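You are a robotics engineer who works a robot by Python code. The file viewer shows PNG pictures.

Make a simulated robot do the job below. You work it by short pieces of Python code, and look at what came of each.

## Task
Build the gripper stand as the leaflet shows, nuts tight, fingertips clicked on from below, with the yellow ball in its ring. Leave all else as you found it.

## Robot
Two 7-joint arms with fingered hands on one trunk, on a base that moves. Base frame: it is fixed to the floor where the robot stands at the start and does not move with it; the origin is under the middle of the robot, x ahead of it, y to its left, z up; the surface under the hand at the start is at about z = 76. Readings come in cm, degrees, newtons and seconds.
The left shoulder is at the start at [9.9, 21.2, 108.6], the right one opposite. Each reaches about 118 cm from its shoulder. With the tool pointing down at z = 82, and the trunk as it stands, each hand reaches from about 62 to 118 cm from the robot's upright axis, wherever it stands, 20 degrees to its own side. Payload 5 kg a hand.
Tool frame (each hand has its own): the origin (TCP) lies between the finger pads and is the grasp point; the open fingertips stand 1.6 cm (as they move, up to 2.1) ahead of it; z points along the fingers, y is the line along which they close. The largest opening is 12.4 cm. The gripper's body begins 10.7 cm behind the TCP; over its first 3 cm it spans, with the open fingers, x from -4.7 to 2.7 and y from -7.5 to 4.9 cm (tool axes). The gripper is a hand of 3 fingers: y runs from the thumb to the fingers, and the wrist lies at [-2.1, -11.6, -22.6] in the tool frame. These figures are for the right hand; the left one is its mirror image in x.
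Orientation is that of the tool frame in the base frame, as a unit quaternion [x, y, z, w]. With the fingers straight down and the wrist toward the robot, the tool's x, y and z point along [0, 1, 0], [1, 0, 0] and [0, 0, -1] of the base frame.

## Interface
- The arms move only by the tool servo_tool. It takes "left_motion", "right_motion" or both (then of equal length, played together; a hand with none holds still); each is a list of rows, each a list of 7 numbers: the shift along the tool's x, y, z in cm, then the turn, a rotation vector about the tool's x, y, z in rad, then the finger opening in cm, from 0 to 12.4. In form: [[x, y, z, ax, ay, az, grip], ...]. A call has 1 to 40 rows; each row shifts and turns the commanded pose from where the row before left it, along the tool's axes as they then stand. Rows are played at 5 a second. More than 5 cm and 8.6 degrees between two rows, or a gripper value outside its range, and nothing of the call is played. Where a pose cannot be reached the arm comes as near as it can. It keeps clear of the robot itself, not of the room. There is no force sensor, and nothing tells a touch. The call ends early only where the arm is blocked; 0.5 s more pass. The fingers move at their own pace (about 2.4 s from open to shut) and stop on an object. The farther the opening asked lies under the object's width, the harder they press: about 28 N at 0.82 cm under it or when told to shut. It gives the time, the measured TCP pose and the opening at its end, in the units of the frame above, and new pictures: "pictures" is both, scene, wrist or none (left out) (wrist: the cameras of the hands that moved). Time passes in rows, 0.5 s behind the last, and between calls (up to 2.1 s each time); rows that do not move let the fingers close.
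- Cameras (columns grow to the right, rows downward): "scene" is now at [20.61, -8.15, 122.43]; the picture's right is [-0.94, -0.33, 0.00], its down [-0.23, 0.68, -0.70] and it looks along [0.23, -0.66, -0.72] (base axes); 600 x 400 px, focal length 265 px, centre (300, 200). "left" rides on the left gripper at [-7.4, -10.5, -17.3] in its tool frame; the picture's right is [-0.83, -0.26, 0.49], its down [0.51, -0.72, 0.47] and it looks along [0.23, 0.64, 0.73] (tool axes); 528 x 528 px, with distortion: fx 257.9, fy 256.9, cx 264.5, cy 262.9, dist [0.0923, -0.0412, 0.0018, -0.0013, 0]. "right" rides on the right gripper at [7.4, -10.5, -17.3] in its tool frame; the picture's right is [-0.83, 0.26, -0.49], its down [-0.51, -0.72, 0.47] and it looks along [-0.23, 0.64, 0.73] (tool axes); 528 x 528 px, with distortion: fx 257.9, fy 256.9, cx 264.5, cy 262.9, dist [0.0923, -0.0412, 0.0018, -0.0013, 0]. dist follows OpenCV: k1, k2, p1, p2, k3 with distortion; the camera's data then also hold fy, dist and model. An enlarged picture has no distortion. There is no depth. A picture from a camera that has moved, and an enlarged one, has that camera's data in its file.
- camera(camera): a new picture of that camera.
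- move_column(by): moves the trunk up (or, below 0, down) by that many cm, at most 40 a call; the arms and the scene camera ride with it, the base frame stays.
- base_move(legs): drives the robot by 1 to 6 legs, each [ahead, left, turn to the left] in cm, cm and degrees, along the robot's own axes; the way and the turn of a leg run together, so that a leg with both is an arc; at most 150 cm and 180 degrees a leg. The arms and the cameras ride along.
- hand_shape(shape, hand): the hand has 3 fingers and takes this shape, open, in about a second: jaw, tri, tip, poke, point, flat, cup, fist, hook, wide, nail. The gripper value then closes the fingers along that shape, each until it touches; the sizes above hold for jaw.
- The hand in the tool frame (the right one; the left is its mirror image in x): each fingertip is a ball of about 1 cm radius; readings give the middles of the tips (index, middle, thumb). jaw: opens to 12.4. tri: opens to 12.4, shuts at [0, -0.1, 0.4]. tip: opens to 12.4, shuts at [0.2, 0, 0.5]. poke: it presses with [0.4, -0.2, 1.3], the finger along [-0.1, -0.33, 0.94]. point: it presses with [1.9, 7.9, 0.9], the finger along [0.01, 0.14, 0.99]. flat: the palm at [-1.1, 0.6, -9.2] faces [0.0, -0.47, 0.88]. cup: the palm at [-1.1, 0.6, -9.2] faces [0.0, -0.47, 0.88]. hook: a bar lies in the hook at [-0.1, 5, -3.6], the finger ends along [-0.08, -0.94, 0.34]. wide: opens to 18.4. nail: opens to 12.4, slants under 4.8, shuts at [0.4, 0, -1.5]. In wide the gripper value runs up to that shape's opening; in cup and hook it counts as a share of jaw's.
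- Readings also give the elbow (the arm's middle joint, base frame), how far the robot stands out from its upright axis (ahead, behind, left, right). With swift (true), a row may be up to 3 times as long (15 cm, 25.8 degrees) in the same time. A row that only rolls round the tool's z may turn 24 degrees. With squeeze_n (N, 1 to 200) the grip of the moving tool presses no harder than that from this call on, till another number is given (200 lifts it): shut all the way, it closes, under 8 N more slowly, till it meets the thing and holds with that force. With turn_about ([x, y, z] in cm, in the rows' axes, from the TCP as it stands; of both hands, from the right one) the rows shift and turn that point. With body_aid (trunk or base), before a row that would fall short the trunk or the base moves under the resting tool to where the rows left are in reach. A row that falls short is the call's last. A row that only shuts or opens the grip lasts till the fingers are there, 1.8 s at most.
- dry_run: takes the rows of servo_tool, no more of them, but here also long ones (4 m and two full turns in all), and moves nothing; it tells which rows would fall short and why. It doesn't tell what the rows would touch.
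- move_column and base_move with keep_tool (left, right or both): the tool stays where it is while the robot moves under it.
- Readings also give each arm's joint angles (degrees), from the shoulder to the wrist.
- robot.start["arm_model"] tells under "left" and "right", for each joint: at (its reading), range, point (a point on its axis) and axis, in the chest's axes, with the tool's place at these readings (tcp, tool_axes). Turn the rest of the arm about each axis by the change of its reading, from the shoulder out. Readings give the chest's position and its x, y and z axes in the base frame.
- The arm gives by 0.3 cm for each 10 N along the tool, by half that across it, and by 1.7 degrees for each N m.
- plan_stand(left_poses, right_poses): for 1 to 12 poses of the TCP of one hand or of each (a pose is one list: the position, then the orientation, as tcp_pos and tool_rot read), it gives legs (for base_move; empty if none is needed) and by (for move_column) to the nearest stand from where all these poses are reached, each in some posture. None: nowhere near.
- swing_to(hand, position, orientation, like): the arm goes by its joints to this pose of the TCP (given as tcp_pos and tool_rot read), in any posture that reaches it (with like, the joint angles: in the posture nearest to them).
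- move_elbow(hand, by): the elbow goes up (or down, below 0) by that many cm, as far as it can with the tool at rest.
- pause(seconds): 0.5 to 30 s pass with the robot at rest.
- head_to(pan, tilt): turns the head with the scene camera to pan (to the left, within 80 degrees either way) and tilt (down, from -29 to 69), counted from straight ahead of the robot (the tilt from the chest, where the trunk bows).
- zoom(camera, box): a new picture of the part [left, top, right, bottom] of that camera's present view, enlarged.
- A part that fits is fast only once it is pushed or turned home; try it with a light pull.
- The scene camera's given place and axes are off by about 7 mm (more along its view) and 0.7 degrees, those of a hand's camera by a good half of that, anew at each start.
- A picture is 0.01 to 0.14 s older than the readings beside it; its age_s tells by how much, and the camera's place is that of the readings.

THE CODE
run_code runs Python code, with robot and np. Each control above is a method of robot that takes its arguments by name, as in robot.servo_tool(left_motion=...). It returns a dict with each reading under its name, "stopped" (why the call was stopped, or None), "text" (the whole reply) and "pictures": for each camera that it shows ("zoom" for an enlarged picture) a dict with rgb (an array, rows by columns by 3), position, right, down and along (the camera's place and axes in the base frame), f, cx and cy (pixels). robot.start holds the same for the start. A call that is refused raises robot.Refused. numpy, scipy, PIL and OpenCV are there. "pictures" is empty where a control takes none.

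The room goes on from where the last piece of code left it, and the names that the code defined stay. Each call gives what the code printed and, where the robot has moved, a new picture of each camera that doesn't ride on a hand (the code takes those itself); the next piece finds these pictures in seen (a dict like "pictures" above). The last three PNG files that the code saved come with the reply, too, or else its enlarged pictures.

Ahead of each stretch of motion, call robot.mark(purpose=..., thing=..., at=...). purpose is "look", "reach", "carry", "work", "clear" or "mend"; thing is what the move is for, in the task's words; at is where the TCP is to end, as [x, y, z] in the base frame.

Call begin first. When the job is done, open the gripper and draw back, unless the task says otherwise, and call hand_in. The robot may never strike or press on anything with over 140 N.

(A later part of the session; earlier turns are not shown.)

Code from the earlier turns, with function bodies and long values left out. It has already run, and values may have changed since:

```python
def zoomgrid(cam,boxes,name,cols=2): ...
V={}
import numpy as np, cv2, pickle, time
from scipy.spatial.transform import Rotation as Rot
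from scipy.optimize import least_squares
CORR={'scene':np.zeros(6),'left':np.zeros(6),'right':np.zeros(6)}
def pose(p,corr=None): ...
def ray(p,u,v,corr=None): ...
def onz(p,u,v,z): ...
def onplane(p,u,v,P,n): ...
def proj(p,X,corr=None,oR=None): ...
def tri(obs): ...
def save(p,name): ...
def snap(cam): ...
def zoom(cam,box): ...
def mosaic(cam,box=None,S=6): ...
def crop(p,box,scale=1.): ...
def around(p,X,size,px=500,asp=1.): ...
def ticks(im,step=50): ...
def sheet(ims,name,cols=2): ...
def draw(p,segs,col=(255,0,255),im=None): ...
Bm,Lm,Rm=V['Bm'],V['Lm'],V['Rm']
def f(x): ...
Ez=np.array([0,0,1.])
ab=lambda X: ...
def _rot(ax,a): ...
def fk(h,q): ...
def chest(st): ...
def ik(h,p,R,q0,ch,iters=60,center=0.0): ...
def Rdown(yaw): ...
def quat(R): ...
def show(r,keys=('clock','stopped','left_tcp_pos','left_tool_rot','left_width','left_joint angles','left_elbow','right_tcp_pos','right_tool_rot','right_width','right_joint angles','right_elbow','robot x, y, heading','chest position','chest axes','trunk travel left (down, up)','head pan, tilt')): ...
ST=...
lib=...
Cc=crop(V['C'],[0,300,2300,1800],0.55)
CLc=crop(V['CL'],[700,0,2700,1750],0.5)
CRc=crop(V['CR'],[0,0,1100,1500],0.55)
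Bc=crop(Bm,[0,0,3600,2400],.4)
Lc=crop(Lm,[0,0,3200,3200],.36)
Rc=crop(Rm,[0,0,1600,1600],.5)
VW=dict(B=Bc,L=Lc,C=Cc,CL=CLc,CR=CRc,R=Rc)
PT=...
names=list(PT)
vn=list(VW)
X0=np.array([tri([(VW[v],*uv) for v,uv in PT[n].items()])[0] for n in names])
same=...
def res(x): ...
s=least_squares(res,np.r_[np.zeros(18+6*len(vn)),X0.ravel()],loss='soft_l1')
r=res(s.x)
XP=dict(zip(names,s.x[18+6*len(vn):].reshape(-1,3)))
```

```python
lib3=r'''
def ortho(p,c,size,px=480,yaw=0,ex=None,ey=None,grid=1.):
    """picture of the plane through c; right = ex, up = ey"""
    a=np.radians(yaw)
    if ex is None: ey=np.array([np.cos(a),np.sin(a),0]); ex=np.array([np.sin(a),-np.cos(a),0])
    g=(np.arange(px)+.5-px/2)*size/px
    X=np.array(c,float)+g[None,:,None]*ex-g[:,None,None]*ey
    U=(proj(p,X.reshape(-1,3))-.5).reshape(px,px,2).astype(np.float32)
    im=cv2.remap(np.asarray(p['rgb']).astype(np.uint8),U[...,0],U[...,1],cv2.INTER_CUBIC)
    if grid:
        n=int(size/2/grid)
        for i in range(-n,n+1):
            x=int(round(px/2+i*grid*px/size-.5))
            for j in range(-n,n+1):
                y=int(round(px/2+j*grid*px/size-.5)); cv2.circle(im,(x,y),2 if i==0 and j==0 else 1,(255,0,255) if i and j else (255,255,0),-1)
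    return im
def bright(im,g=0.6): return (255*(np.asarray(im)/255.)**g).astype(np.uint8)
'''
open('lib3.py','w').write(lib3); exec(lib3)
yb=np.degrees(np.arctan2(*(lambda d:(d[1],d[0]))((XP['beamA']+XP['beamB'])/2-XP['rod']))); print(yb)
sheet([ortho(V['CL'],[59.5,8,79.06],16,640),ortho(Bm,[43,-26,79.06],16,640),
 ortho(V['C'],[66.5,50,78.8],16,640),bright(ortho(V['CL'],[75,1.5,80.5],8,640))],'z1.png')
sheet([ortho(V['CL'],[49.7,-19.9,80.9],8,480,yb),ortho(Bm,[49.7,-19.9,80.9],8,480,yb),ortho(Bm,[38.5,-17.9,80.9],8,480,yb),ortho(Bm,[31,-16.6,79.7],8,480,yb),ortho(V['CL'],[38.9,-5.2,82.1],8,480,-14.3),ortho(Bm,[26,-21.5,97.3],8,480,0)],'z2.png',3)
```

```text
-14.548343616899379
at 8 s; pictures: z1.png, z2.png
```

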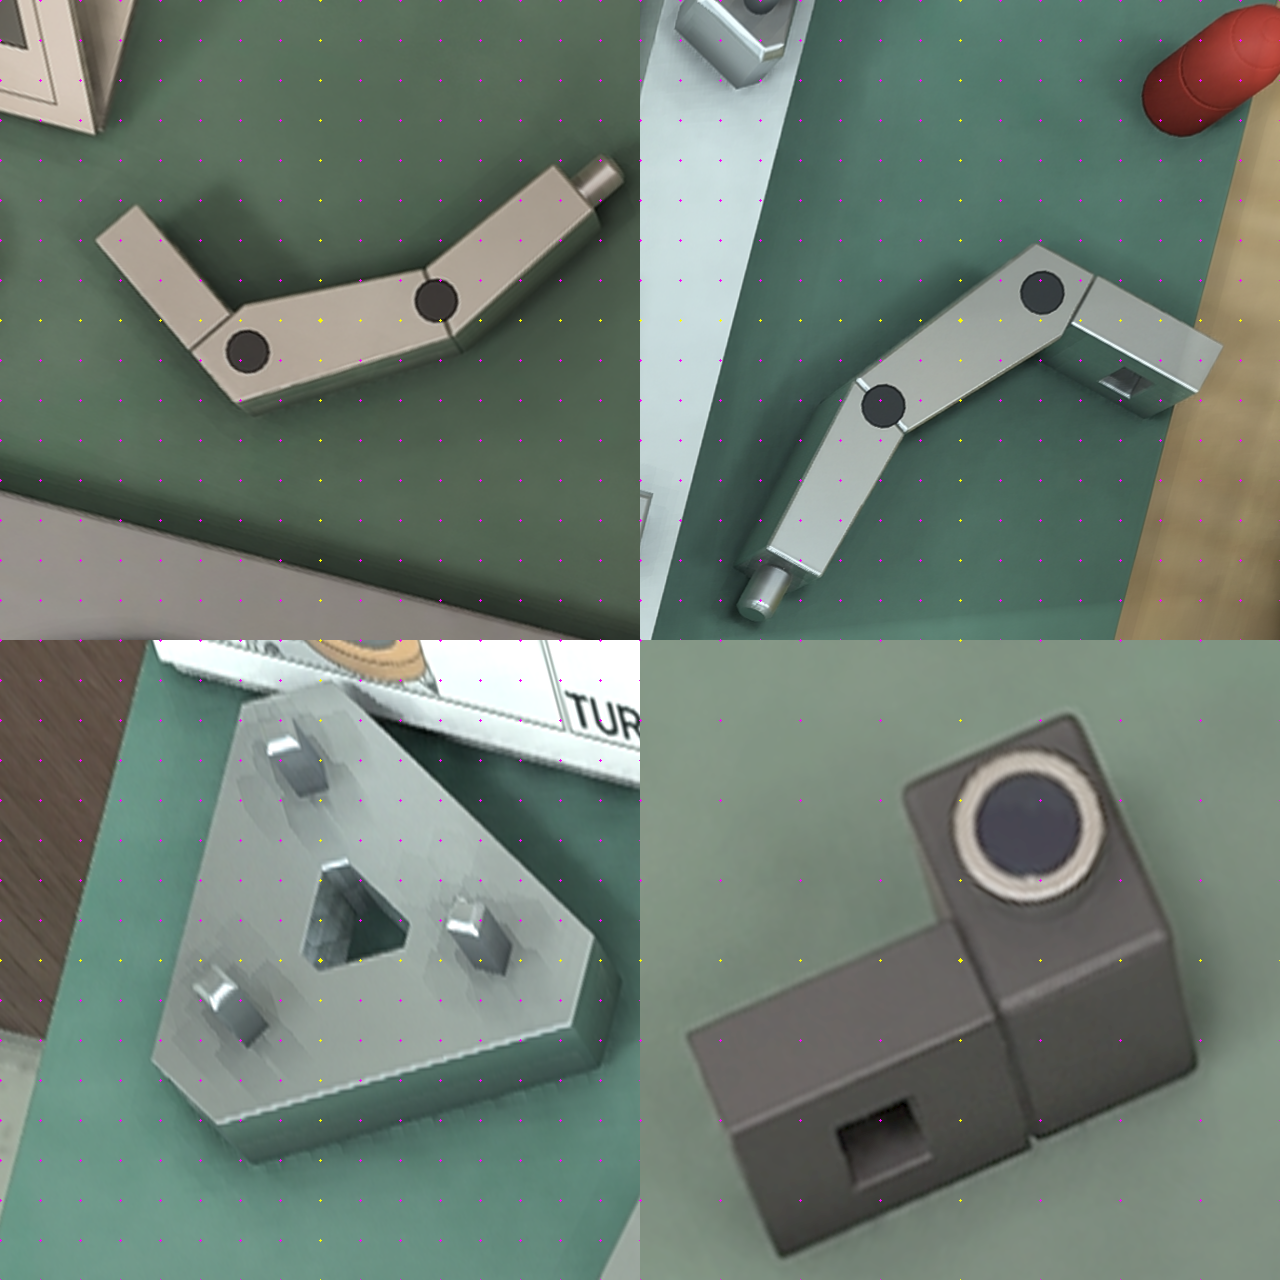

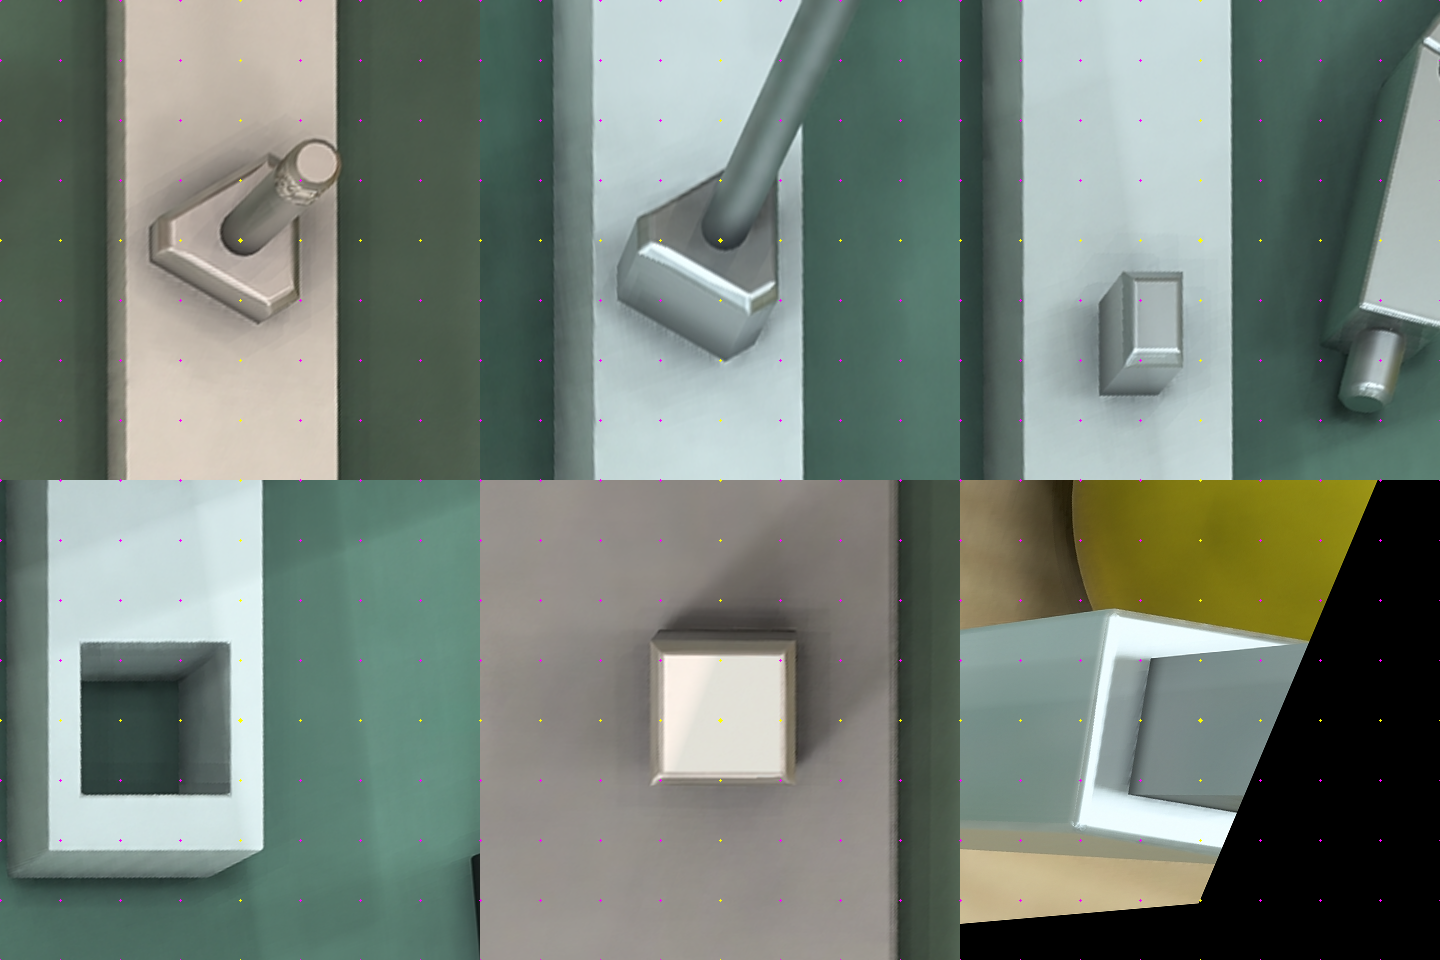

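```python
lib4=r'''
from scipy.spatial import ConvexHull
D=dict(zmat=77.3,pl_w=20.8,pl_l=43.8,pl_h=1.2,span=19.1,peg=2.4,peg_h=3.6,disc_r=7.05,disc_h=.6,yel0=4.0,yel1=4.4,
 post=3.7,grey_h=20.,band=4.2,gpeg_h=3.6,blue_h=12.,bband=4.2,bpeg_h=2.3,stud_h=2.1,stud_r=.4,
 bm_w=3.55,bm_l=42.6,bm_h=2.4,bm_hole=2.5,boss_a=1.45,boss_s=.98,boss_h=1.3,rod_r=.37,rod_h=8.05,cp_y=12.5,cp_w=1.,cp_l=1.5,cp_h=1.2,
 ring_o=8.55,ring_i=7.1,ring_h=1.8,nut_fr=2.1,nut_fh=.45,nut_r=1.5,nut_h=1.75,nut_hole=.45,or_r=4.8,or_h=1.03,or_hole=.45,sp_r=3.,sp_h=2.8,
 hub_a=5.96,hub_s=3.96,hub_h=1.45,hh_a=1.5,hh_s=1.03,hp_r=3.65,hp_l=.9,hp_w=.7,hp_h=1.1,
 f_t=1.75,f_0=-1.3,f_k=2.33,f_h=1.23,f_oc=4.02,f_ic=.49,f_oe=6.2,f_oed=4.06,f_ie=4.49,f_ied=4.56,f_oo=6.01,f_io=4.51,f_end=8.78,f_j1=3.3,f_j1d=-.19,f_j2=5.3,f_j2d=4.26,f_jr=.53,pin_x=5.26,pin_r=.4,pin_l=1.25,fh_l=1.,fh_w=.8,
 c_w=3.4,c_1=1.8,c_0=-1.8,c_t=1.3,c_b=2.35,c_d=1.7,c_lr=.95,c_ll=.6,c_lx=-2.98,c_lz=-.3,ch_w=1.1,ch_l=1.6,
 tip_r=.95,tip_h=3.3,tip_c=2.35,tip_b=.3)
_LS={}
def _ls(n):
    if n not in _LS: _LS[n]=np.linspace(.12,.88,n)[:,None]
    return _LS[n]
class Mdl:
    def __init__(s): s.E=[]; s.cyls=[]; s.sph=[]; s.S=[]; s.tag=[]; s.cur=''
    def seg(s,a,b,n=6):
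        a=np.array(a,float); s.E.append(a+_ls(n)*(np.array(b,float)-a)); s.tag.append(s.cur)
    def loop(s,P,n=6):
        for i in range(len(P)): s.seg(P[i],P[(i+1)%len(P)],n if np.ndim(n)==0 else n[i])
    def prism(s,poly,z0,z1,n=6,nv=5,M=None,bottom=True,top=True,ch=0):
        poly=np.array(poly,float); A=np.c_[poly,np.full(len(poly),z0)]; B=np.c_[poly,np.full(len(poly),z1-ch)]; T=B
        if ch:
            e=np.roll(poly,-1,0)-poly; nn=np.c_[-e[:,1],e[:,0]]; nn/=np.linalg.norm(nn,axis=1)[:,None]
            if ((poly.mean(0)-poly[0])@nn[0])<0: nn=-nn
            n0=np.roll(nn,1,0); T=np.c_[poly+ch*(nn+n0)/(1+(nn*n0).sum(1))[:,None],np.full(len(poly),z1)]
        if M is not None: A=A@M.T; B=B@M.T; T=T@M.T
        if bottom: s.loop(A,n)
        if top: s.loop(B,n)
        if ch: s.loop(T,n)
        for a,b in zip(A,B):
            if nv: s.seg(a,b,nv)
        s.S.append(np.vstack([A,B,T]))
    def circ(s,c,r,n=24,M=None,add=True):
        t=np.linspace(0,2*np.pi,n,endpoint=False); P=np.c_[r*np.cos(t),r*np.sin(t),0*t]+c
        if M is not None: P=P@M.T
        if add: s.E.append(P); s.tag.append(s.cur)
        return P
    def cyl(s,xy,r,z0,z1,n=24,M=None,bottom=True,top=True,solid=True,sil=True):
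        a=np.array([xy[0],xy[1],z0]); b=np.array([xy[0],xy[1],z1])
        A=s.circ(a,r,n,M,bottom); B=s.circ(b,r,n,M,top)
        if M is not None: a=M@a; b=M@b
        if sil: s.cyls.append((a,b,r,s.cur))
        if solid: s.S.append(np.vstack([A,B]))
def rect(w,l,x=0,y=0): return [(x-w/2,y-l/2),(x+w/2,y-l/2),(x+w/2,y+l/2),(x-w/2,y+l/2)]
def at(poly,z): return np.c_[np.array(poly,float),np.full(len(poly),z)]
def Rz(a): a=np.radians(a); return np.array([[np.cos(a),-np.sin(a),0],[np.sin(a),np.cos(a),0],[0,0,1.]])
def hexa(a,sd):
    w=(sd-a*.5)/.8660254
    return np.vstack([np.array([[a,-w,0],[a,w,0]])@Rz(k).T for k in (0,120,240)])[:,:2]
MXZ=np.array([[1,0,0],[0,0,-1],[0,1,0.]])   # (x,z,-y)
def build(kind,d):
    m=Mdl(); g=d.__getitem__
    if kind=='plate':
        m.prism(rect(g('pl_w'),g('pl_l')),0,g('pl_h'),[20,40,20,40],0); h=g('pl_h')
        m.cur='disc'; m.cyl((0,0),g('disc_r'),h,h+g('disc_h'),48,sil=False,bottom=False)
        m.circ([0,0,h+g('disc_h')],g('yel0'),36); m.circ([0,0,h+g('disc_h')],g('yel1'),36)
        m.cur='peg'
        for y in (-1,1): m.prism(rect(g('peg'),g('peg'),0,y*g('span')),h,h+g('peg_h'),ch=.2)
    if kind in('grey','blue'):
        H=g(kind+'_h'); w=g('post'); m.cur='low'; b=g('band' if kind=='grey' else 'bband')
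        m.prism(rect(w,w),0,b,7,8); m.cur='up'; m.prism(rect(w,w),b,H,7,16,bottom=False)
        ph=g('gpeg_h' if kind=='grey' else 'bpeg_h'); m.cur='peg'; m.prism(rect(g('peg'),g('peg')),H,H+ph,ch=.2)
        if kind=='blue': m.cur='stud'; m.cyl((0,0),g('stud_r'),H+ph,H+ph+g('stud_h'),12,bottom=False)
    if kind=='beam':
        h=g('bm_h'); m.prism(rect(g('bm_w'),g('bm_l')),0,h,[7,40,7,40],4); m.cur='hole'
        for y in (-1,1): m.loop(at(rect(g('bm_hole'),g('bm_hole'),0,y*g('span')),h),7)
        m.cur='boss'; m.prism(hexa(g('boss_a'),g('boss_s')),h,h+g('boss_h'),[2,6]*3,3,ch=.15)
        m.cur='rod'; m.cyl((0,0),g('rod_r'),h+g('boss_h'),h+g('rod_h'),12)
        m.cur='cpeg'; m.prism(rect(g('cp_w'),g('cp_l'),0,g('cp_y')),h,h+g('cp_h'),4,3,ch=.15)
    if kind=='ring':
        h=g('ring_h'); O0=m.circ([0,0,0],g('ring_o'),48); O1=m.circ([0,0,h],g('ring_o'),48); I0=m.circ([0,0,0],g('ring_i'),48); I1=m.circ([0,0,h],g('ring_i'),48)
        for i in range(0,48,2):
            k=[i,(i+2)%48]; m.S.append(np.vstack([O0[k],O1[k],I0[k],I1[k]]))
    if kind=='nut':
        m.cyl((0,0),g('nut_fr'),0,g('nut_fh'),sil=False); m.cyl((0,0),g('nut_r'),g('nut_fh'),g('nut_h')); m.circ([0,0,g('nut_h')],g('nut_hole'),12)
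    if kind=='orange': m.cyl((0,0),g('or_r'),0,g('or_h'),40,sil=False); m.circ([0,0,g('or_h')],g('or_hole'),12)
    if kind=='spacer': m.cyl((0,0),g('sp_r'),0,g('sp_h'),32); m.circ([0,0,g('sp_h')],g('or_hole'),12)
    if kind=='hub':
        h=g('hub_h'); m.prism(hexa(g('hub_a'),g('hub_s')),0,h,[5,14]*3,3); m.cur='hole'; m.loop(at(hexa(g('hh_a'),g('hh_s')),h),[2,6]*3); m.cur='peg'
        for k in (0,120,240): m.prism(rect(g('hp_l'),g('hp_w'),g('hp_r')),h,h+g('hp_h'),3,3,M=Rz(k),ch=.12)
    if kind=='finger':
        t=g('f_t')/2; h=g('f_h'); k=g('f_k')
        m.cur='mount'; m.prism([(g('f_0'),0),(k,0),(k,h),(g('f_0'),h)],-t,t,[8,4,8,4],4,M=MXZ)
        for z in (0,h): m.loop(at(rect(g('fh_l'),g('fh_w')),z),3)
        m.cur='link'; m.prism([(k,h),(k,-g('f_ic')),(g('f_ie'),-g('f_ied')),(g('f_oe'),-g('f_oed')),(g('f_oc'),h)],-t,t,[2,10,2,10,4],4,M=MXZ)
        m.prism([(g('f_ie'),-g('f_ied')),(g('f_io'),-g('f_end')),(g('f_oo'),-g('f_end')),(g('f_oe'),-g('f_oed'))],-t,t,[10,4,10,2],4,M=MXZ)
        for y in (-t,t):
            m.circ([g('f_j1'),-g('f_j1d'),y],g('f_jr'),12,MXZ); m.circ([g('f_j2'),-g('f_j2d'),y],g('f_jr'),12,MXZ)
        m.cur='pin'; m.cyl((g('pin_x'),0),g('pin_r'),-g('f_end')-g('pin_l'),-g('f_end'),10,top=False)
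    if kind=='camera':
        w=g('c_w')/2; t=g('c_t'); m.prism([(g('c_0'),0),(g('c_1'),0),(g('c_1'),t),(g('c_0'),t)],-w,w,[8,4,8,4],7,M=MXZ)
        b=g('c_0')-g('c_b'); m.prism([(b,-g('c_d')),(g('c_0'),-g('c_d')),(g('c_0'),t),(b,t)],-w,w,6,7,M=MXZ)
        for z in (0,t): m.loop(at(rect(g('ch_w'),g('ch_l')),z),4)
        m.cur='lens'; m.cyl((g('c_lx'),g('c_lz')),g('c_lr'),w,w+g('c_ll'),16,M=MXZ,sil=False,bottom=False)
    if kind=='tip':   # mouth at z=0, dome up
        r=g('tip_r'); m.cyl((0,0),r,g('tip_b'),g('tip_c'),16,top=False); m.sph.append((np.array([0,0,g('tip_c')]),r,''))
    return m
def mpoints(m,c):
    L=list(m.E); tags=list(m.tag)
    for a,b,r,tg in m.cyls:
        ax=(b-a)/np.linalg.norm(b-a); v=c-a; v=v-ax*(v@ax); dd=np.linalg.norm(v); v/=dd; w=np.cross(ax,v); k=min(r/dd,.99)
        n=6 if tg!='rod' else 14
        for sg in (-1,1): L.append(a+r*(k*v+sg*np.sqrt(1-k*k)*w)+_ls(n)*(b-a)); tags.append(tg)
    for a,r,tg in m.sph:
        v=c-a; v/=np.linalg.norm(v); u=np.cross(v,[.01,.02,1]); u/=np.linalg.norm(u); w=np.cross(u,v); t=np.linspace(0,np.pi,12)
        L.append(a+r*(np.cos(t)[:,None]*u+np.sin(t)[:,None]*w)); tags.append(tg)
    return L,tags
def T4(p,R): T=np.eye(4); T[:3,:3]=R; T[:3,3]=p; return T
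def tf(T,X): return np.asarray(X,float)@T[:3,:3].T+T[:3,3]
_HC={}
def hulls(kind):
    key=(kind,tuple(D.values()))
    if key not in _HC: _HC[key]=[ConvexHull(S).equations for S in build(kind,D).S]
    return _HC[key]
def visible(X,o,parts,extra=()):
    vis=np.ones(len(X),bool)
    for kind,T in parts.values():
        Ti=np.linalg.inv(T); Xl=tf(Ti,X); d=tf(Ti,o)-Xl
        for eq in hulls(kind):
            num=-(Xl@eq[:,:3].T+eq[:,3]+.03); den=d@eq[:,:3].T
            with np.errstate(all='ignore'): t=num/den
            t1=np.where(den>0,t,np.inf).min(1); t0=np.where(den<0,t,-np.inf).max(1)
            vis&=~(np.maximum(t0,0)<np.minimum(t1,1))
    for a,b,r in extra:   # capsules that hide things
        for c in np.linspace(a,b,max(2,int(np.linalg.norm(b-a)/r*2)+1)):
            d=o-X; t=np.clip(((c-X)*d).sum(1)/(d*d).sum(1),0,1); vis&=np.linalg.norm(X+t[:,None]*d-c,axis=1)>r
    return vis
def samples(p,name,parts,only=None):
    kind,T=parts[name]; o,R=pose(p); cl=tf(np.linalg.inv(T),o); L,tags=mpoints(build(kind,D),cl)
    X=tf(T,np.vstack(L)); Tn=np.vstack([np.gradient(l,axis=0) for l in L])@T[:3,:3].T; Tn/=np.linalg.norm(Tn,axis=1)[:,None]+1e-9
    tg=np.concatenate([[t]*len(l) for t,l in zip(tags,L)]); eid=np.concatenate([[i]*len(l) for i,l in enumerate(L)])
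    dep=(X-o)@R[:,2]; ok=dep>2; U=proj(p,X,oR=(o,R)); h,w=p['rgb'].shape[:2]
    ok&=(U[:,0]>3)&(U[:,0]<w-3)&(U[:,1]>3)&(U[:,1]<h-3)
    if only is not None: ok&=np.isin(tg,only)
    if ok.any(): ok[ok]=visible(X[ok],o,parts,p.get('hide',()))
    t2=proj(p,X+.05*Tn,oR=(o,R))-U; ln=np.linalg.norm(t2,axis=1); ok&=ln>.05*.25*p['f']/np.maximum(dep,1)
    idx=np.nonzero(ok)[0]; t2=t2[idx]/ln[idx,None]
    return dict(idx=idx,U=U[idx],N=np.c_[-t2[:,1],t2[:,0]],dep=dep[idx],cl=cl,X=X[idx],eid=eid[idx])
def gimg(p):
    if '_g' not in p:
        a=np.sqrt(np.asarray(p['rgb']).astype(np.float32)+4)*16; p['_g']=cv2.GaussianBlur(a,(0,0),.9)
    return p['_g']
def match(p,s,rng,thr=2.):
    n=len(s['idx'])
    if n==0: s['ok']=np.zeros(0,bool); s['F']=s['U']; s['w']=np.zeros(0); return s
    K=int(max(3,rng*p['f']/np.median(s['dep']))); k=np.arange(-K-1,K+1.01,.5); G=gimg(p); Tn=np.c_[s['N'][:,1],-s['N'][:,0]]; prof=0
    for e in (-2,-1,0,1,2):
        Q=(s['U'][:,None]+k[None,:,None]*s['N'][:,None]+e*Tn[:,None]-.5).astype(np.float32)
        prof=prof+cv2.remap(G,Q[...,0],Q[...,1],cv2.INTER_LINEAR,borderMode=cv2.BORDER_REPLICATE)/5
    g=np.linalg.norm(prof[:,2:]-prof[:,:-2],axis=2); kk=k[1:-1]
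    pk=np.zeros_like(g,bool); pk[:,1:-1]=(g[:,1:-1]>=g[:,:-2])&(g[:,1:-1]>g[:,2:])
    sc=np.where(pk&(g>thr),np.sqrt(g)*np.exp(-.5*(kk/(.55*K))**2),0); j=np.clip(sc.argmax(1),1,len(kk)-2); i=np.arange(n)
    a,b,c=g[i,j-1],g[i,j],g[i,j+1]; off=kk[j]+.25*(a-c)/np.minimum(a-2*b+c,-1e-6)
    s['ok']=sc.max(1)>0; s['F']=s['U']+np.clip(off,-K,K)[:,None]*s['N']; s['w']=np.clip(b/10,.2,1)
    return s
def overlay(p,parts,names=None,col=(255,0,255),im=None,g=1):
    im=np.ascontiguousarray(bright(p['rgb'],g)) if im is None else im
    for n in (names or parts):
        s=samples(p,n,parts)
        for u in s['U']: cv2.circle(im,(int((u[0]-.5)*16),int((u[1]-.5)*16)),16,col,-1,cv2.LINE_AA,4)
    return im
def bump(T,x,mode):
    """x: shifts in cm and turns in degrees, world axes, about the part's origin"""
    v=np.zeros(6); v[['xyzabc'.index(c) for c in mode]]=x
    return T4(T[:3,3]+v[:3],Rot.from_rotvec(np.radians(v[3:])).as_matrix()@T[:3,:3])
SIG={'scene':np.array([.35,.35,.6,.45,.45,.45]),'left':np.array([.22,.22,.35,.27,.27,.27]),'right':np.array([.22,.22,.35,.27,.27,.27])}
def fit(views,parts,free,dims=(),cams=(),adj=(),rngs=(.4,.25,.15,.1),use=None,only={},prior={},sadj=(.1,.08),quiet=False,onmat=(),sig=.08):
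    """free: {name or tuple of names (rigid group): mode}; views: list; adj: indices of views with a free pose"""
    use=list(use or [n for k in free for n in ([k] if isinstance(k,str) else k)])
    T0={n:parts[n][1].copy() for n in parts}; D0=dict(D); x0=[]; sl={}
    def add(k,v): sl[k]=slice(len(x0),len(x0)+len(v)); x0.extend(v)
    for k,m in free.items(): add(('p',k),[0.]*len(m))
    for k in dims: add(('d',k),[D[k]])
    for c in cams: add(('c',c),list(CORR[c]))
    for i in adj: add(('a',i),list(views[i].get('adj',np.zeros(6))))
    x=np.array(x0,float)
    def put(x):
        for k in dims: D[k]=float(x[sl['d',k]][0])
        for k,m in free.items():
            g=[k] if isinstance(k,str) else k; dT=bump(T0[g[0]],x[sl['p',k]],m)@np.linalg.inv(T0[g[0]])
            for n in g:
                T=dT@T0[n]
                if n in onmat: T[2,3]+=D['zmat']-D0['zmat']
                parts[n]=(parts[n][0],T)
        for c in cams: CORR[c]=x[sl['c',c]].copy()
        for i in adj: views[i]['adj']=x[sl['a',i]].copy()
    for rng in rngs:
        A=[]
        for vi,p in enumerate(views):
            for n in use:
                if n in p.get('skip',()) or ('see' in p and n not in p['see']): continue
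                s=match(p,samples(p,n,parts,only.get(n)),rng); ok=s['ok']
                if ok.sum()>2: A.append((vi,n,s['idx'][ok],s['F'][ok],s['N'][ok],s['dep'][ok]/p['f'],np.sqrt(s['w'][ok]),s['cl']))
        cache={}
        def res(x):
            put(x); out=[]; oR=[pose(p) for p in views]; dk=tuple(D[k] for k in dims)
            if cache.get('k')!=dk:
                cache.clear(); cache['k']=dk; B={}
                for j,a in enumerate(A):
                    kind=parts[a[1]][0]
                    if kind not in B: B[kind]=build(kind,D)
                    cache[j]=np.vstack(mpoints(B[kind],a[7])[0])[a[2]]
            for j,(vi,n,idx,F,N,sc,w,cl) in enumerate(A):
                out.append(((proj(views[vi],tf(parts[n][1],cache[j]),oR=oR[vi])-F)*N).sum(1)*sc)
            return np.concatenate(out)
        pm=np.zeros(len(x)); ps=np.full(len(x),5.)
        for k,m in free.items():
            if k in prior: ps[sl['p',k]]=prior[k]
        for k in dims: pm[sl['d',k]]=D0[k]; ps[sl['d',k]]=1.
        for c in cams: ps[sl['c',c]]=SIG[c]
        for i in adj: ps[sl['a',i]]=[sadj[0]]*3+[sadj[1]]*3
        W0=np.concatenate([a[6] for a in A]); r=res(x); J=np.empty((len(r),len(x)))
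        order=sorted(range(len(x)),key=lambda i:any(sl['d',k].start==i for k in dims))
        for i in order:
            y=x.copy(); y[i]+=1e-3; J[:,i]=(res(y)-r)/1e-3
        dx=np.zeros(len(x)); c=max(rng*.3,.025)
        for it in range(15):
            e=r+J@dx; w=W0**2/(1+(e/c)**2)/sig**2
            H=(J.T*w)@J+np.diag(1/ps**2); dx=dx-np.linalg.solve(H,(J.T*w)@e+(x+dx-pm)/ps**2)
        x=x+dx; r=res(x)
    sd=np.sqrt(np.diag(np.linalg.inv(H)))
    if not quiet:
        k0=0; rep={}
        for a in A: n=len(a[2]); rep.setdefault(a[0],[]).append(np.abs(r[k0:k0+n])); k0+=n
        print('fit:',{v:(len(np.concatenate(e)),round(float(np.median(np.concatenate(e))),3)) for v,e in rep.items()})
    return {k:(x[s],sd[s]) for k,s in sl.items()}
def yawof(T): return np.degrees(np.arctan2(T[1,0],T[0,0]))
def pp(n,parts=None):
    T=(parts or PARTS)[n][1]; print(n,T[:3,3],'yaw %.2f'%yawof(T),'up',np.round(T[:3,2],3).tolist())
'''
open('lib4.py','w').write(lib4); exec(lib4)
z=77.3
def up(x,y,yaw=0): return T4([x,y,z],Rz(yaw))
def lying_finger(j1,j2):
    # side +y is up
    d=np.array(j2)-np.array(j1); a=np.degrees(np.arctan2(d[1],d[0]))-np.degrees(np.arctan2(D['f_j2d']-D['f_j1d'],D['f_j2']-D['f_j1']))
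    ex=Rz(a)[:,0]; ey=np.array([0,0,1.]); R=np.stack([ex,ey,np.cross(ex,ey)],1)
    return T4(np.array([j1[0],j1[1],z+D['f_t']/2])-R@np.array([D['f_j1'],0,-D['f_j1d']]),R)
j3b=onz(Bc,1094,587,79.06); j1a=onz(Bc,341,277,79.06)
ex=Rz(113.3)[:,0]; Rc_=np.stack([ex,-Ez,np.cross(ex,-Ez)],1)
PARTS=dict(plate=('plate',up(43.74,13.1,-14.35)),beam=('beam',up(49.73,-19.88,75.45)),ring=('ring',up(*onz(Bc,898,286,79.1)[:2])),
 nut1=('nut',up(*XP['nut1'][:2])),nut2=('nut',up(*XP['nut2'][:2])),nut3=('nut',up(*XP['nut3'][:2])),orange=('orange',up(*XP['orange'][:2])),spacer=('spacer',up(*XP['spacer'][:2])),
 hub=('hub',up(67.5,49.2,15.6)),fing1=('finger',lying_finger(j1a,XP['j1'])),fing2=('finger',lying_finger(XP['j2a'],XP['j2b'])),fing3=('finger',lying_finger(XP['j3'],j3b)),
 camera=('camera',T4(np.array([*XP['lens'][:2],z+1.7])-Rc_@np.array([D['c_lx'],0,D['c_lz']]),Rc_)))
def sq(p,uvs,zz):
    P=np.array([onz(p,u,v,zz) for u,v in uvs]); print(P, np.linalg.norm(np.diff(P,axis=0),axis=1)); d=P[1]-P[0]
    return (P[0]+P[2])[:2]/2,(np.degrees(np.arctan2(d[1],d[0]))+45)%90-45
c,a=sq(Cc,[(457,301),(486,320),(513,297)],z); PARTS['grey1']=('grey',up(*c,a))
c,a=sq(Cc,[(986,682),(982,732),(1037,744)],z); PARTS['grey2']=('grey',up(*c,a))
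c,a=sq(Cc,[(1035,268),(1034,299),(1075,305)],z); PARTS['blue1']=('blue',up(*XP['stud1'][:2],a))
c,a=sq(Cc,[(1081,352),(1079,389),(1122,398)],z); PARTS['blue2']=('blue',up(*XP['stud2'][:2],a))
for n,o in dict(tip1=[(Bc,788,408),(CLc,600,458),(Cc,767,384)],tip2=[(Bc,937,445),(CLc,752,428),(Cc,894,416)],tip3=[(Bc,1187,487),(CRc,186,599),(Cc,1102,452)]).items():
    X,e=tri(o); print(n,X,e); PARTS[n]=('tip',up(*X[:2]))
save(overlay(crop(Bm,[0,0,3600,2400],.45),PARTS),'z1.png')
```

```text
[[61.49 28.16 77.3 ]
 [59.47 24.9  77.3 ]
 [62.53 22.71 77.3 ]] [3.83 3.76]
[[ 28.06 -20.96  77.3 ]
 [ 24.1  -20.29  77.3 ]
 [ 23.57 -24.48  77.3 ]] [4.02 4.22]
[[ 71.46 -29.97  77.3 ]
 [ 67.4  -29.39  77.3 ]
 [ 67.04 -33.42  77.3 ]] [4.09 4.05]
[[ 61.31 -33.21  77.3 ]
 [ 56.97 -32.4   77.3 ]
 [ 56.34 -36.34  77.3 ]] [4.41 3.98]
tip1 [53.91 -2.68 78.47] [0.02, 0.01, 0.01]
tip2 [ 51.6  -14.38  78.4 ] [0.01, 0.01, 0.01]
tip3 [ 49.67 -32.96  78.38] [0.04, 0.01, 0.05]
at 8 s; pictures: z1.png
```

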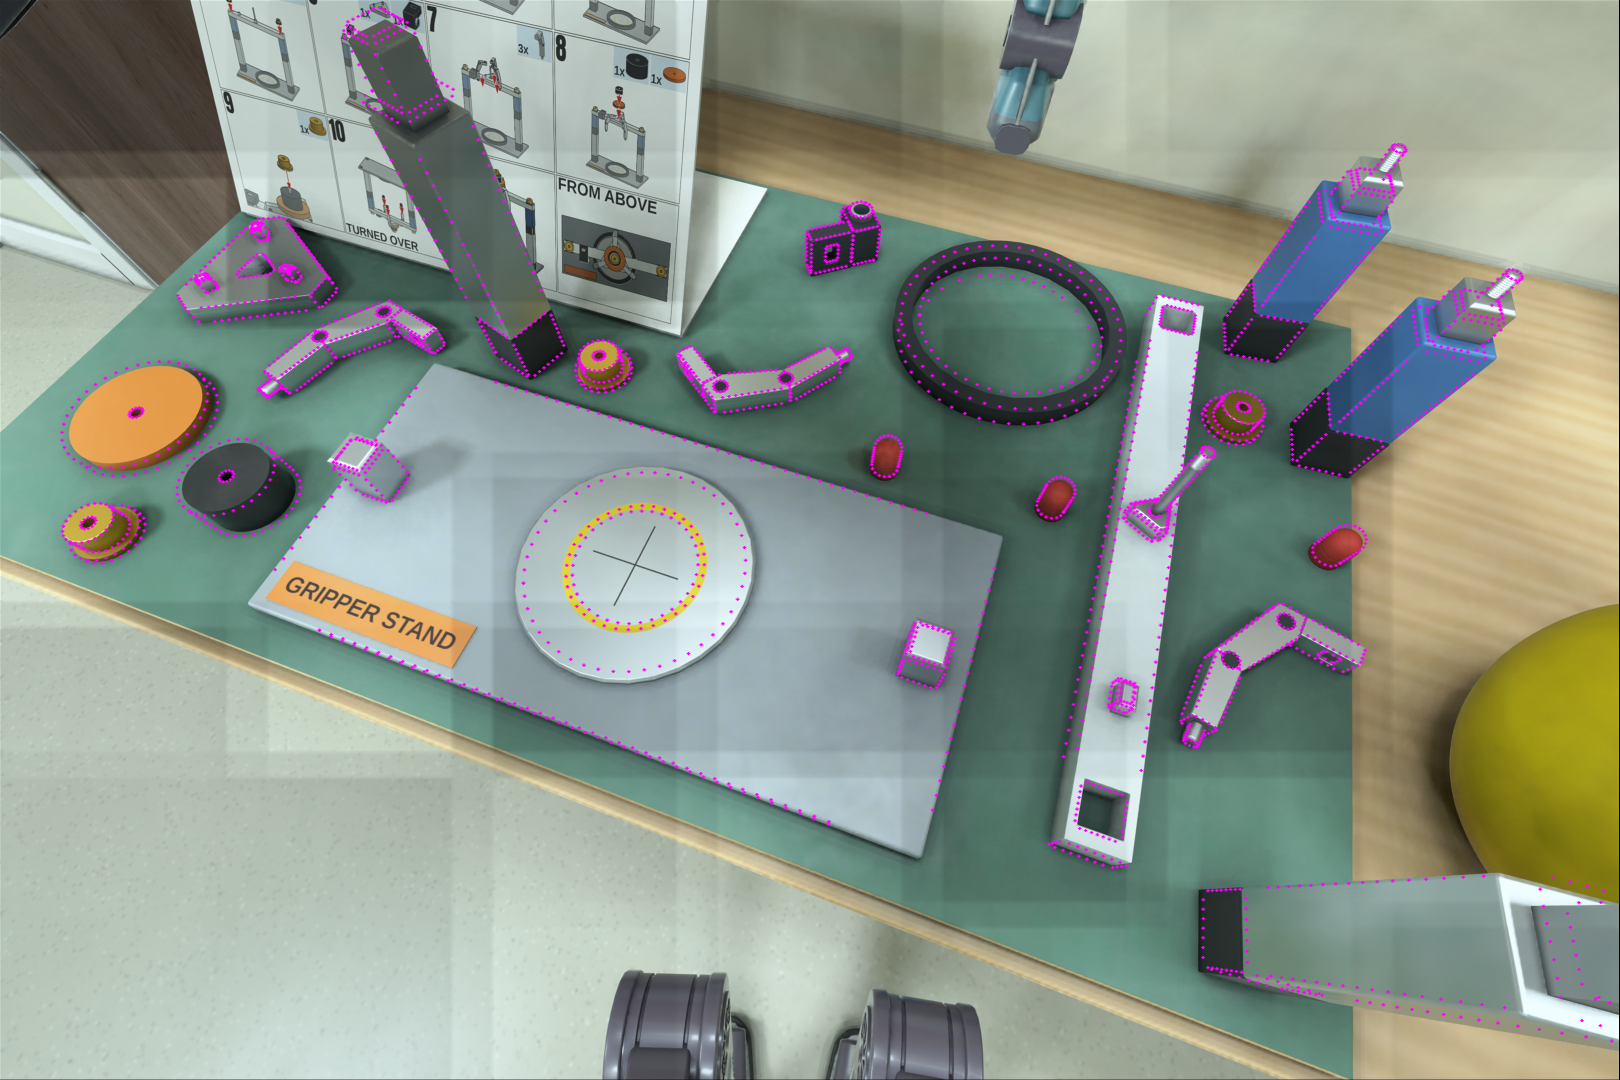

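```python
def toolT(st,h): return T4(st[h+'_tcp_pos'],Rot.from_quat(st[h+'_tool_rot']).as_matrix())
def handcaps(st,h):
    T=toolT(st,h); m=1 if h=='right' else -1; tips=np.array(st[h+'_fingertips'],float); C=[]
    i,mi,t=tips
    for tip,base in ((i,[m*1.2,3.3,-9.]),(mi,[-m*1.3,3.3,-9.])):
        base=np.array(base); mid=(tip+base)/2+[0,1.6,0]; C+=[(tip,mid,1.15),(mid,base,1.3)]
    base=np.array([0,-5,-11.]); mid=(t+base)/2+[0,-1.3,0]; C+=[(t,mid,1.25),(mid,base,1.9)]
    C+=[(np.array([-m*.8,2,-10.5]),np.array([-m*1.,-6,-16.]),3.4),(np.array([-m*1.5,-7,-17.]),np.array([-m*2.1,-11.6,-22.6]),4.5)]
    return [(tf(T,a),tf(T,b),r) for a,b,r in C]
for k,stt,h in (('Lm',robot.start,'left'),('Rm',robot.start,'right'),('CL',ST,'left'),('CR',ST,'right')): V[k]['hide']=handcaps(stt,h)
D.update(disc_r=7.5,yel0=4.2,yel1=4.65,ring_o=8.8,ring_i=7.55,post=4.0,grey_h=19.1,blue_h=11.7,bpeg_h=2.5,or_r=4.5,sp_r=2.75,nut_fr=1.95,nut_r=1.4,tip_c=2.0,bm_l=42.2,span=19.0,gpeg_h=4,peg_h=3.8)
VS=[V[k] for k in ('Bm','Lm','Rm','C','CL','CR')]
def setz(z):
    dz=z-D['zmat']; D['zmat']=z
    for n in PARTS: PARTS[n][1][2,3]+=dz
t=time.time()
groups=[(['plate','beam'],'pl_w pl_l pl_h span peg peg_h disc_r disc_h yel0 yel1 bm_w bm_l bm_h bm_hole boss_a boss_s boss_h rod_r rod_h cp_y cp_w cp_l cp_h'),
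 (['grey1','grey2','blue1','blue2'],'post grey_h band gpeg_h blue_h bband bpeg_h stud_h stud_r'),
 (['ring','nut1','nut2','nut3','orange','spacer'],'ring_o ring_i ring_h nut_fr nut_fh nut_r nut_h nut_hole or_r or_h or_hole sp_r sp_h'),
 (['hub','tip1','tip2','tip3'],'hub_a hub_s hub_h hh_a hh_s hp_r hp_l hp_w hp_h tip_r tip_c'),
 (['fing1','fing2','fing3'],'f_t f_0 f_k f_h f_oc f_ic f_oe f_oed f_ie f_ied f_oo f_io f_end f_j1 f_j1d f_j2 f_j2d f_jr pin_x pin_r pin_l'),
 (['camera'],'c_w c_1 c_0 c_t c_b c_d c_lr c_ll c_lx c_lz')]
def modeof(n): return {'ring':'xy','nut':'xy','orange':'xy','spacer':'xy','tip':'xy','finger':'xyzc','camera':'xyzc'}.get(PARTS[n][0],'xyc')
for ns,ds in groups:
    fit(VS,PARTS,{n:modeof(n) for n in ns},rngs=(.4,.25),quiet=True)
    o=fit(VS,PARTS,{n:modeof(n) for n in ns},dims=ds.split(),rngs=(.35,.25,.15) if 'fing1' not in ns else (.15,.1))
    print({k:round(D[k],2) for k in ds.split()},time.time()-t)
save(overlay(crop(Bm,[0,0,3600,2400],.45),PARTS),'z1.png')
```

```text
fit: {0: (792, 0.015), 1: (290, 0.037), 2: (29, 0.078), 3: (794, 0.018), 4: (533, 0.012), 5: (113, 0.015)}
{'pl_w': 20.96, 'pl_l': 43.99, 'pl_h': 1.16, 'span': 19.02, 'peg': 2.37, 'peg_h': 4.14, 'disc_r': 7.52, 'disc_h': 0.63, 'yel0': 4.13, 'yel1': 4.59, 'bm_w': 3.59, 'bm_l': 42.44, 'bm_h': 2.41, 'bm_hole': 2.51, 'boss_a': 1.41, 'boss_s': 0.94, 'boss_h': 1.36, 'rod_r': 0.39, 'rod_h': 7.97, 'cp_y': 12.7, 'cp_w': 1.02, 'cp_l': 1.56, 'cp_h': 1.33} 8.851325035095215
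fit: {0: (619, 0.026), 1: (271, 0.027), 2: (305, 0.043), 3: (715, 0.022), 4: (234, 0.022), 5: (336, 0.04)}
{'post': 3.91, 'grey_h': 18.99, 'band': 4.28, 'gpeg_h': 4.06, 'blue_h': 11.68, 'bband': 4.25, 'bpeg_h': 2.86, 'stud_h': 1.93, 'stud_r': 0.38} 12.659209251403809
fit: {0: (557, 0.018), 1: (244, 0.024), 2: (26, 0.078), 3: (553, 0.015), 4: (486, 0.015), 5: (162, 0.027)}
{'ring_o': 9.12, 'ring_i': 7.78, 'ring_h': 1.54, 'nut_fr': 2.0, 'nut_fh': 0.36, 'nut_r': 1.46, 'nut_h': 1.75, 'nut_hole': 0.42, 'or_r': 4.4, 'or_h': 0.98, 'or_hole': 0.43, 'sp_r': 2.69, 'sp_h': 2.8} 16.43297576904297
fit: {0: (338, 0.012), 1: (129, 0.016), 3: (329, 0.019), 4: (42, 0.014), 5: (33, 0.011)}
{'hub_a': 5.99, 'hub_s': 4.01, 'hub_h': 1.36, 'hh_a': 1.43, 'hh_s': 0.99, 'hp_r': 3.7, 'hp_l': 0.79, 'hp_w': 0.78, 'hp_h': 1.33, 'tip_r': 1.05, 'tip_c': 1.82} 18.541382312774658
fit: {0: (592, 0.017), 1: (174, 0.018), 3: (569, 0.026), 4: (191, 0.018), 5: (114, 0.016)}
{'f_t': 1.66, 'f_0': -1.25, 'f_k': 2.35, 'f_h': 1.39, 'f_oc': 4.11, 'f_ic': 0.35, 'f_oe': 6.42, 'f_oed': 3.82, 'f_ie': 4.65, 'f_ied': 4.32, 'f_oo': 6.32, 'f_io': 4.81, 'f_end': 8.56, 'f_j1': 3.37, 'f_j1d': -0.31, 'f_j2': 5.5, 'f_j2d': 4.08, 'f_jr': 0.54, 'pin_x': 5.57, 'pin_r': 0.43, 'pin_l': 1.17} 20.505254983901978
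fit: {0: (133, 0.012), 1: (140, 0.029), 3: (135, 0.027), 4: (142, 0.02), 5: (44, 0.057)}
{'c_w': 3.48, 'c_1': 1.8, 'c_0': -1.81, 'c_t': 1.39, 'c_b': 2.43, 'c_d': 1.69, 'c_lr': 0.9, 'c_ll': 0.62, 'c_lx': -3.08, 'c_lz': -0.31} 21.325517416000366
at 8 s; pictures: z1.png
```

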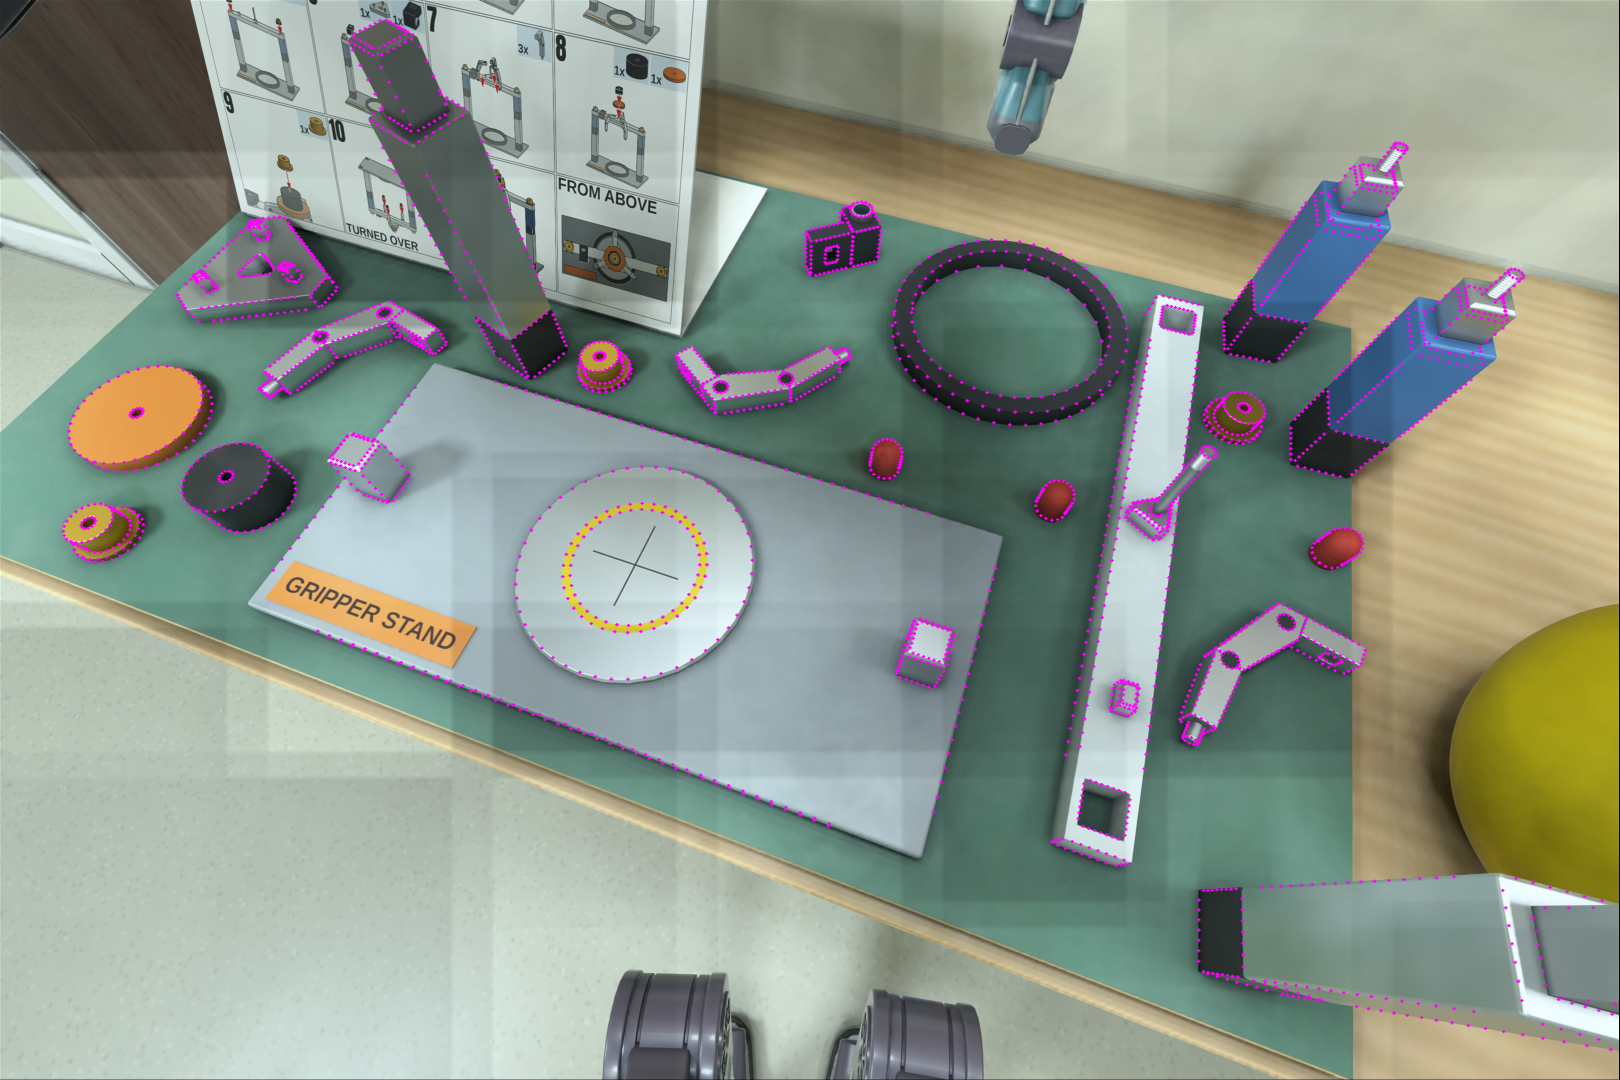

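```python
TS=PARTS['plate'][1].copy(); TS[2,3]=0; TSi=np.linalg.inv(TS)
for n in PARTS:
    T=TSi@PARTS[n][1]; print(n,T[:3,3],'%.1f'%yawof(T))
pp('plate')
def chest_at(L,zc=133.63,xc=2.52,pitch=17.15,y=0):
    a=np.radians(pitch); return np.array([-L+xc,y,zc]),np.array([[np.cos(a),0,np.sin(a)],[0,1,0],[-np.sin(a),0,np.cos(a)]])
SEED=[[40,45,10,100,60,-70,20],[90,30,-50,110,55,-100,70],[20,60,40,90,70,-70,0],[50,30,0,70,0,-30,0],[50,60,20,90,-90,70,150],[50,60,20,90,120,-70,-100]]
def best(h,p,R,ch,seeds=SEED):
    o=[ik(h,p,R,s,ch,40,1.0) for s in seeds]; o=[a for a in o if a[1]<.15]
    return max(o,key=lambda a:a[2]) if o else None
tests=[('right',(-9,-38.6,93),5),('right',(0,-19,95),0),('right',(0,-19,125),0),('right',(0,-19,113),90),('right',(0,-19,113),-90),('right',(35.5,-37,86),8),('right',(21,-19,79),0),('right',(14,-30.5,79),90),('right',(0,0,116),0),('right',(0,0,122),90),('left',(34,-2.5,79),0),('left',(14,41,79),0),('left',(-9.3,35,79),0),('right',(0,-8,80),90)]
for L in (52,58,64,70):
    print(L,[ (lambda b: None if b is None else int(b[2]))(best(h,p,Rdown(y),chest_at(L))) for h,p,y in tests])
```

```text
plate [ 0.   0.  77.3] 0.0
beam [ 14.07 -30.56  77.3 ] 90.0
ring [ 29.5  -18.28  77.3 ] 14.4
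nut1 [-9.29 35.   77.3 ] 14.4
nut2 [14.92 10.2  77.3 ] 14.4
nut3 [ 26.66 -36.32  77.3 ] 14.4
orange [-0.82 39.68 77.3 ] 14.4
spacer [-3.62 27.91 77.3 ] 14.4
hub [14.15 40.97 77.3 ] 30.0
fing1 [12.08 24.67 78.23] 77.0
fing2 [17.48  3.06 78.21] -124.7
fing3 [  9.05 -43.14  78.13] 75.7
camera [32.4  -1.93 79.05] 128.2
grey1 [14.66 16.43 77.3 ] -18.7
grey2 [ -8.63 -39.05  77.3 ] 4.9
blue1 [ 35.66 -37.07  77.3 ] 5.4
blue2 [ 26.21 -42.61  77.3 ] 2.1
tip1 [ 13.7  -12.79  77.3 ] 14.4
tip2 [ 14.4  -24.72  77.3 ] 14.4
tip3 [ 17.14 -43.22  77.3 ] 14.4
plate [43.74 13.12 77.3 ] yaw -14.36 up [0.0, 0.0, 1.0]
52 [3, 5, 4, 21, 1, 62, 44, 48, 7, 23, 38, 41, 12, 33]
58 [10, 12, 12, 30, 7, 55, 54, 46, 15, 32, 33, 49, 17, 41]
64 [17, 21, 20, 40, 14, 34, 56, 43, 23, 40, 23, 59, 24, 51]
70 [24, 29, 29, 44, 15, None, 50, 32, 32, 38, None, 66, 31, 50]
at 8 s; pictures: none, as the robot has not moved
```

```python
robot.mark(purpose="reach", thing="a stand in front of the gripper stand's plate", at=[40.8,8.4,128])
r=robot.base_move(legs=[[-12.1,22.2,-14.26]]); show(r); ST=r
sheet([snap('left'),snap('right')],'z2.png')
```

```text
clock 11.1
stopped None
left_tcp_pos [40.49, 9.21, 128.14]
left_tool_rot [0.788, 0.615, -0.001, -0.001]
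left_width 12.34
left_joint angles [101.4, 22.0, -60.3, 118.3, 57.7, -115.1, 78.3]
left_elbow [40.84, 51.93, 130.37]
right_tcp_pos [19.65, -42.19, 123.29]
right_tool_rot [0.789, 0.615, 0.001, 0.0]
right_width 12.37
right_joint angles [19.3, 66.7, 36.1, 113.8, 72.3, -96.6, 9.1]
right_elbow [-24.47, -36.98, 115.97]
robot x, y, heading [-16.31, 28.94, -14.2]
chest position [-14.06, 28.24, 133.62]
chest axes [[0.927, -0.2332, -0.2936], [0.2439, 0.9698, -0.0004], [0.2849, -0.0712, 0.9559]]
trunk travel left (down, up) [-51.5, 4.8]
head pan, tilt [5.0, 62.0]
at 11 s; pictures: scene, z2.png
```

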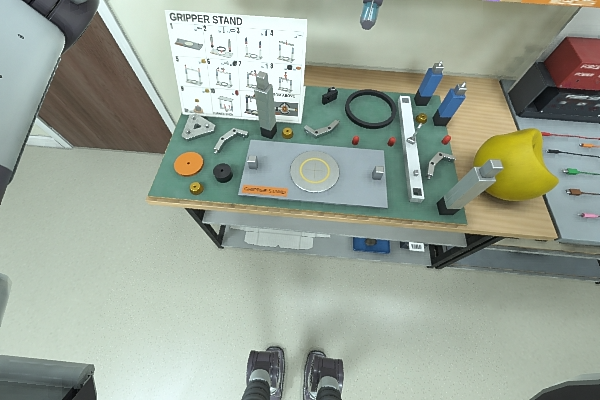

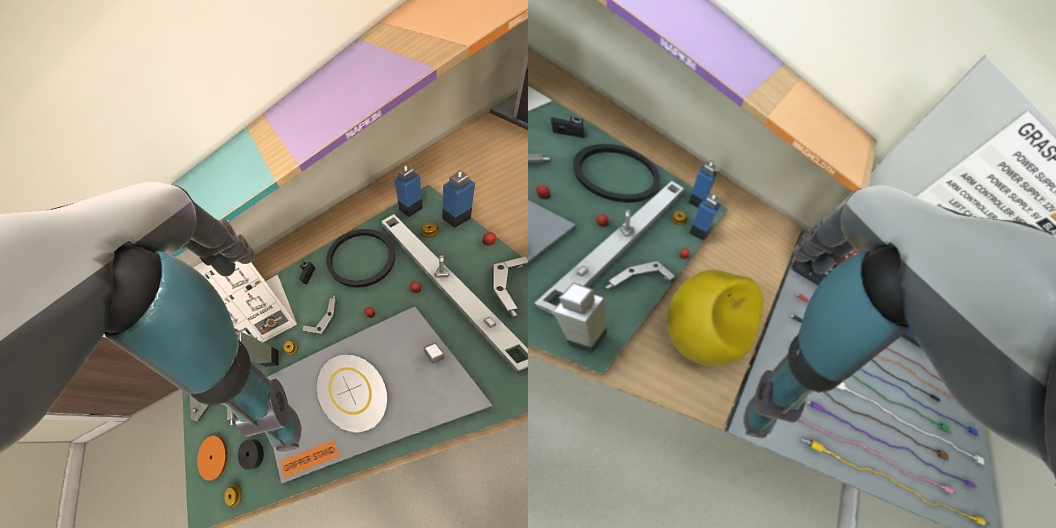

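```python
V['E']=mosaic('scene',[140,55,565,225])
V['EL']=mosaic('left',[185,160,528,515],S=5); V['EL']['hide']=handcaps(ST,'left')
V['ER']=mosaic('right',[0,105,240,375],S=5); V['ER']['hide']=handcaps(ST,'right')
VS=[V[k] for k in ('Bm','Lm','Rm','C','CL','CR','E','EL','ER')]
t=time.time()
fit(VS[6:],PARTS,{},use=list(PARTS),adj=[0,1,2],rngs=(.8,.5,.3,.15),sadj=(.3,.3))
print([v['adj'] for v in VS[6:]],time.time()-t)
sheet([overlay(crop(V['EL'],[0,0,1750,1850],.45),PARTS),overlay(crop(V['ER'],[0,0,1300,1400],.55),PARTS)],'z1.png')
```

```text
fit: {0: (3089, 0.019), 1: (2148, 0.016), 2: (1592, 0.027)}
[array([-0.09, -0.02, -0.03, -0.02, -0.05,  0.02]), array([ 0.03, -0.26, -0.  ,  0.11, -0.03, -0.05]), array([ 0.13,  0.06,  0.09, -0.07,  0.36, -0.02])] 7.656867265701294
at 11 s; pictures: z1.png
```

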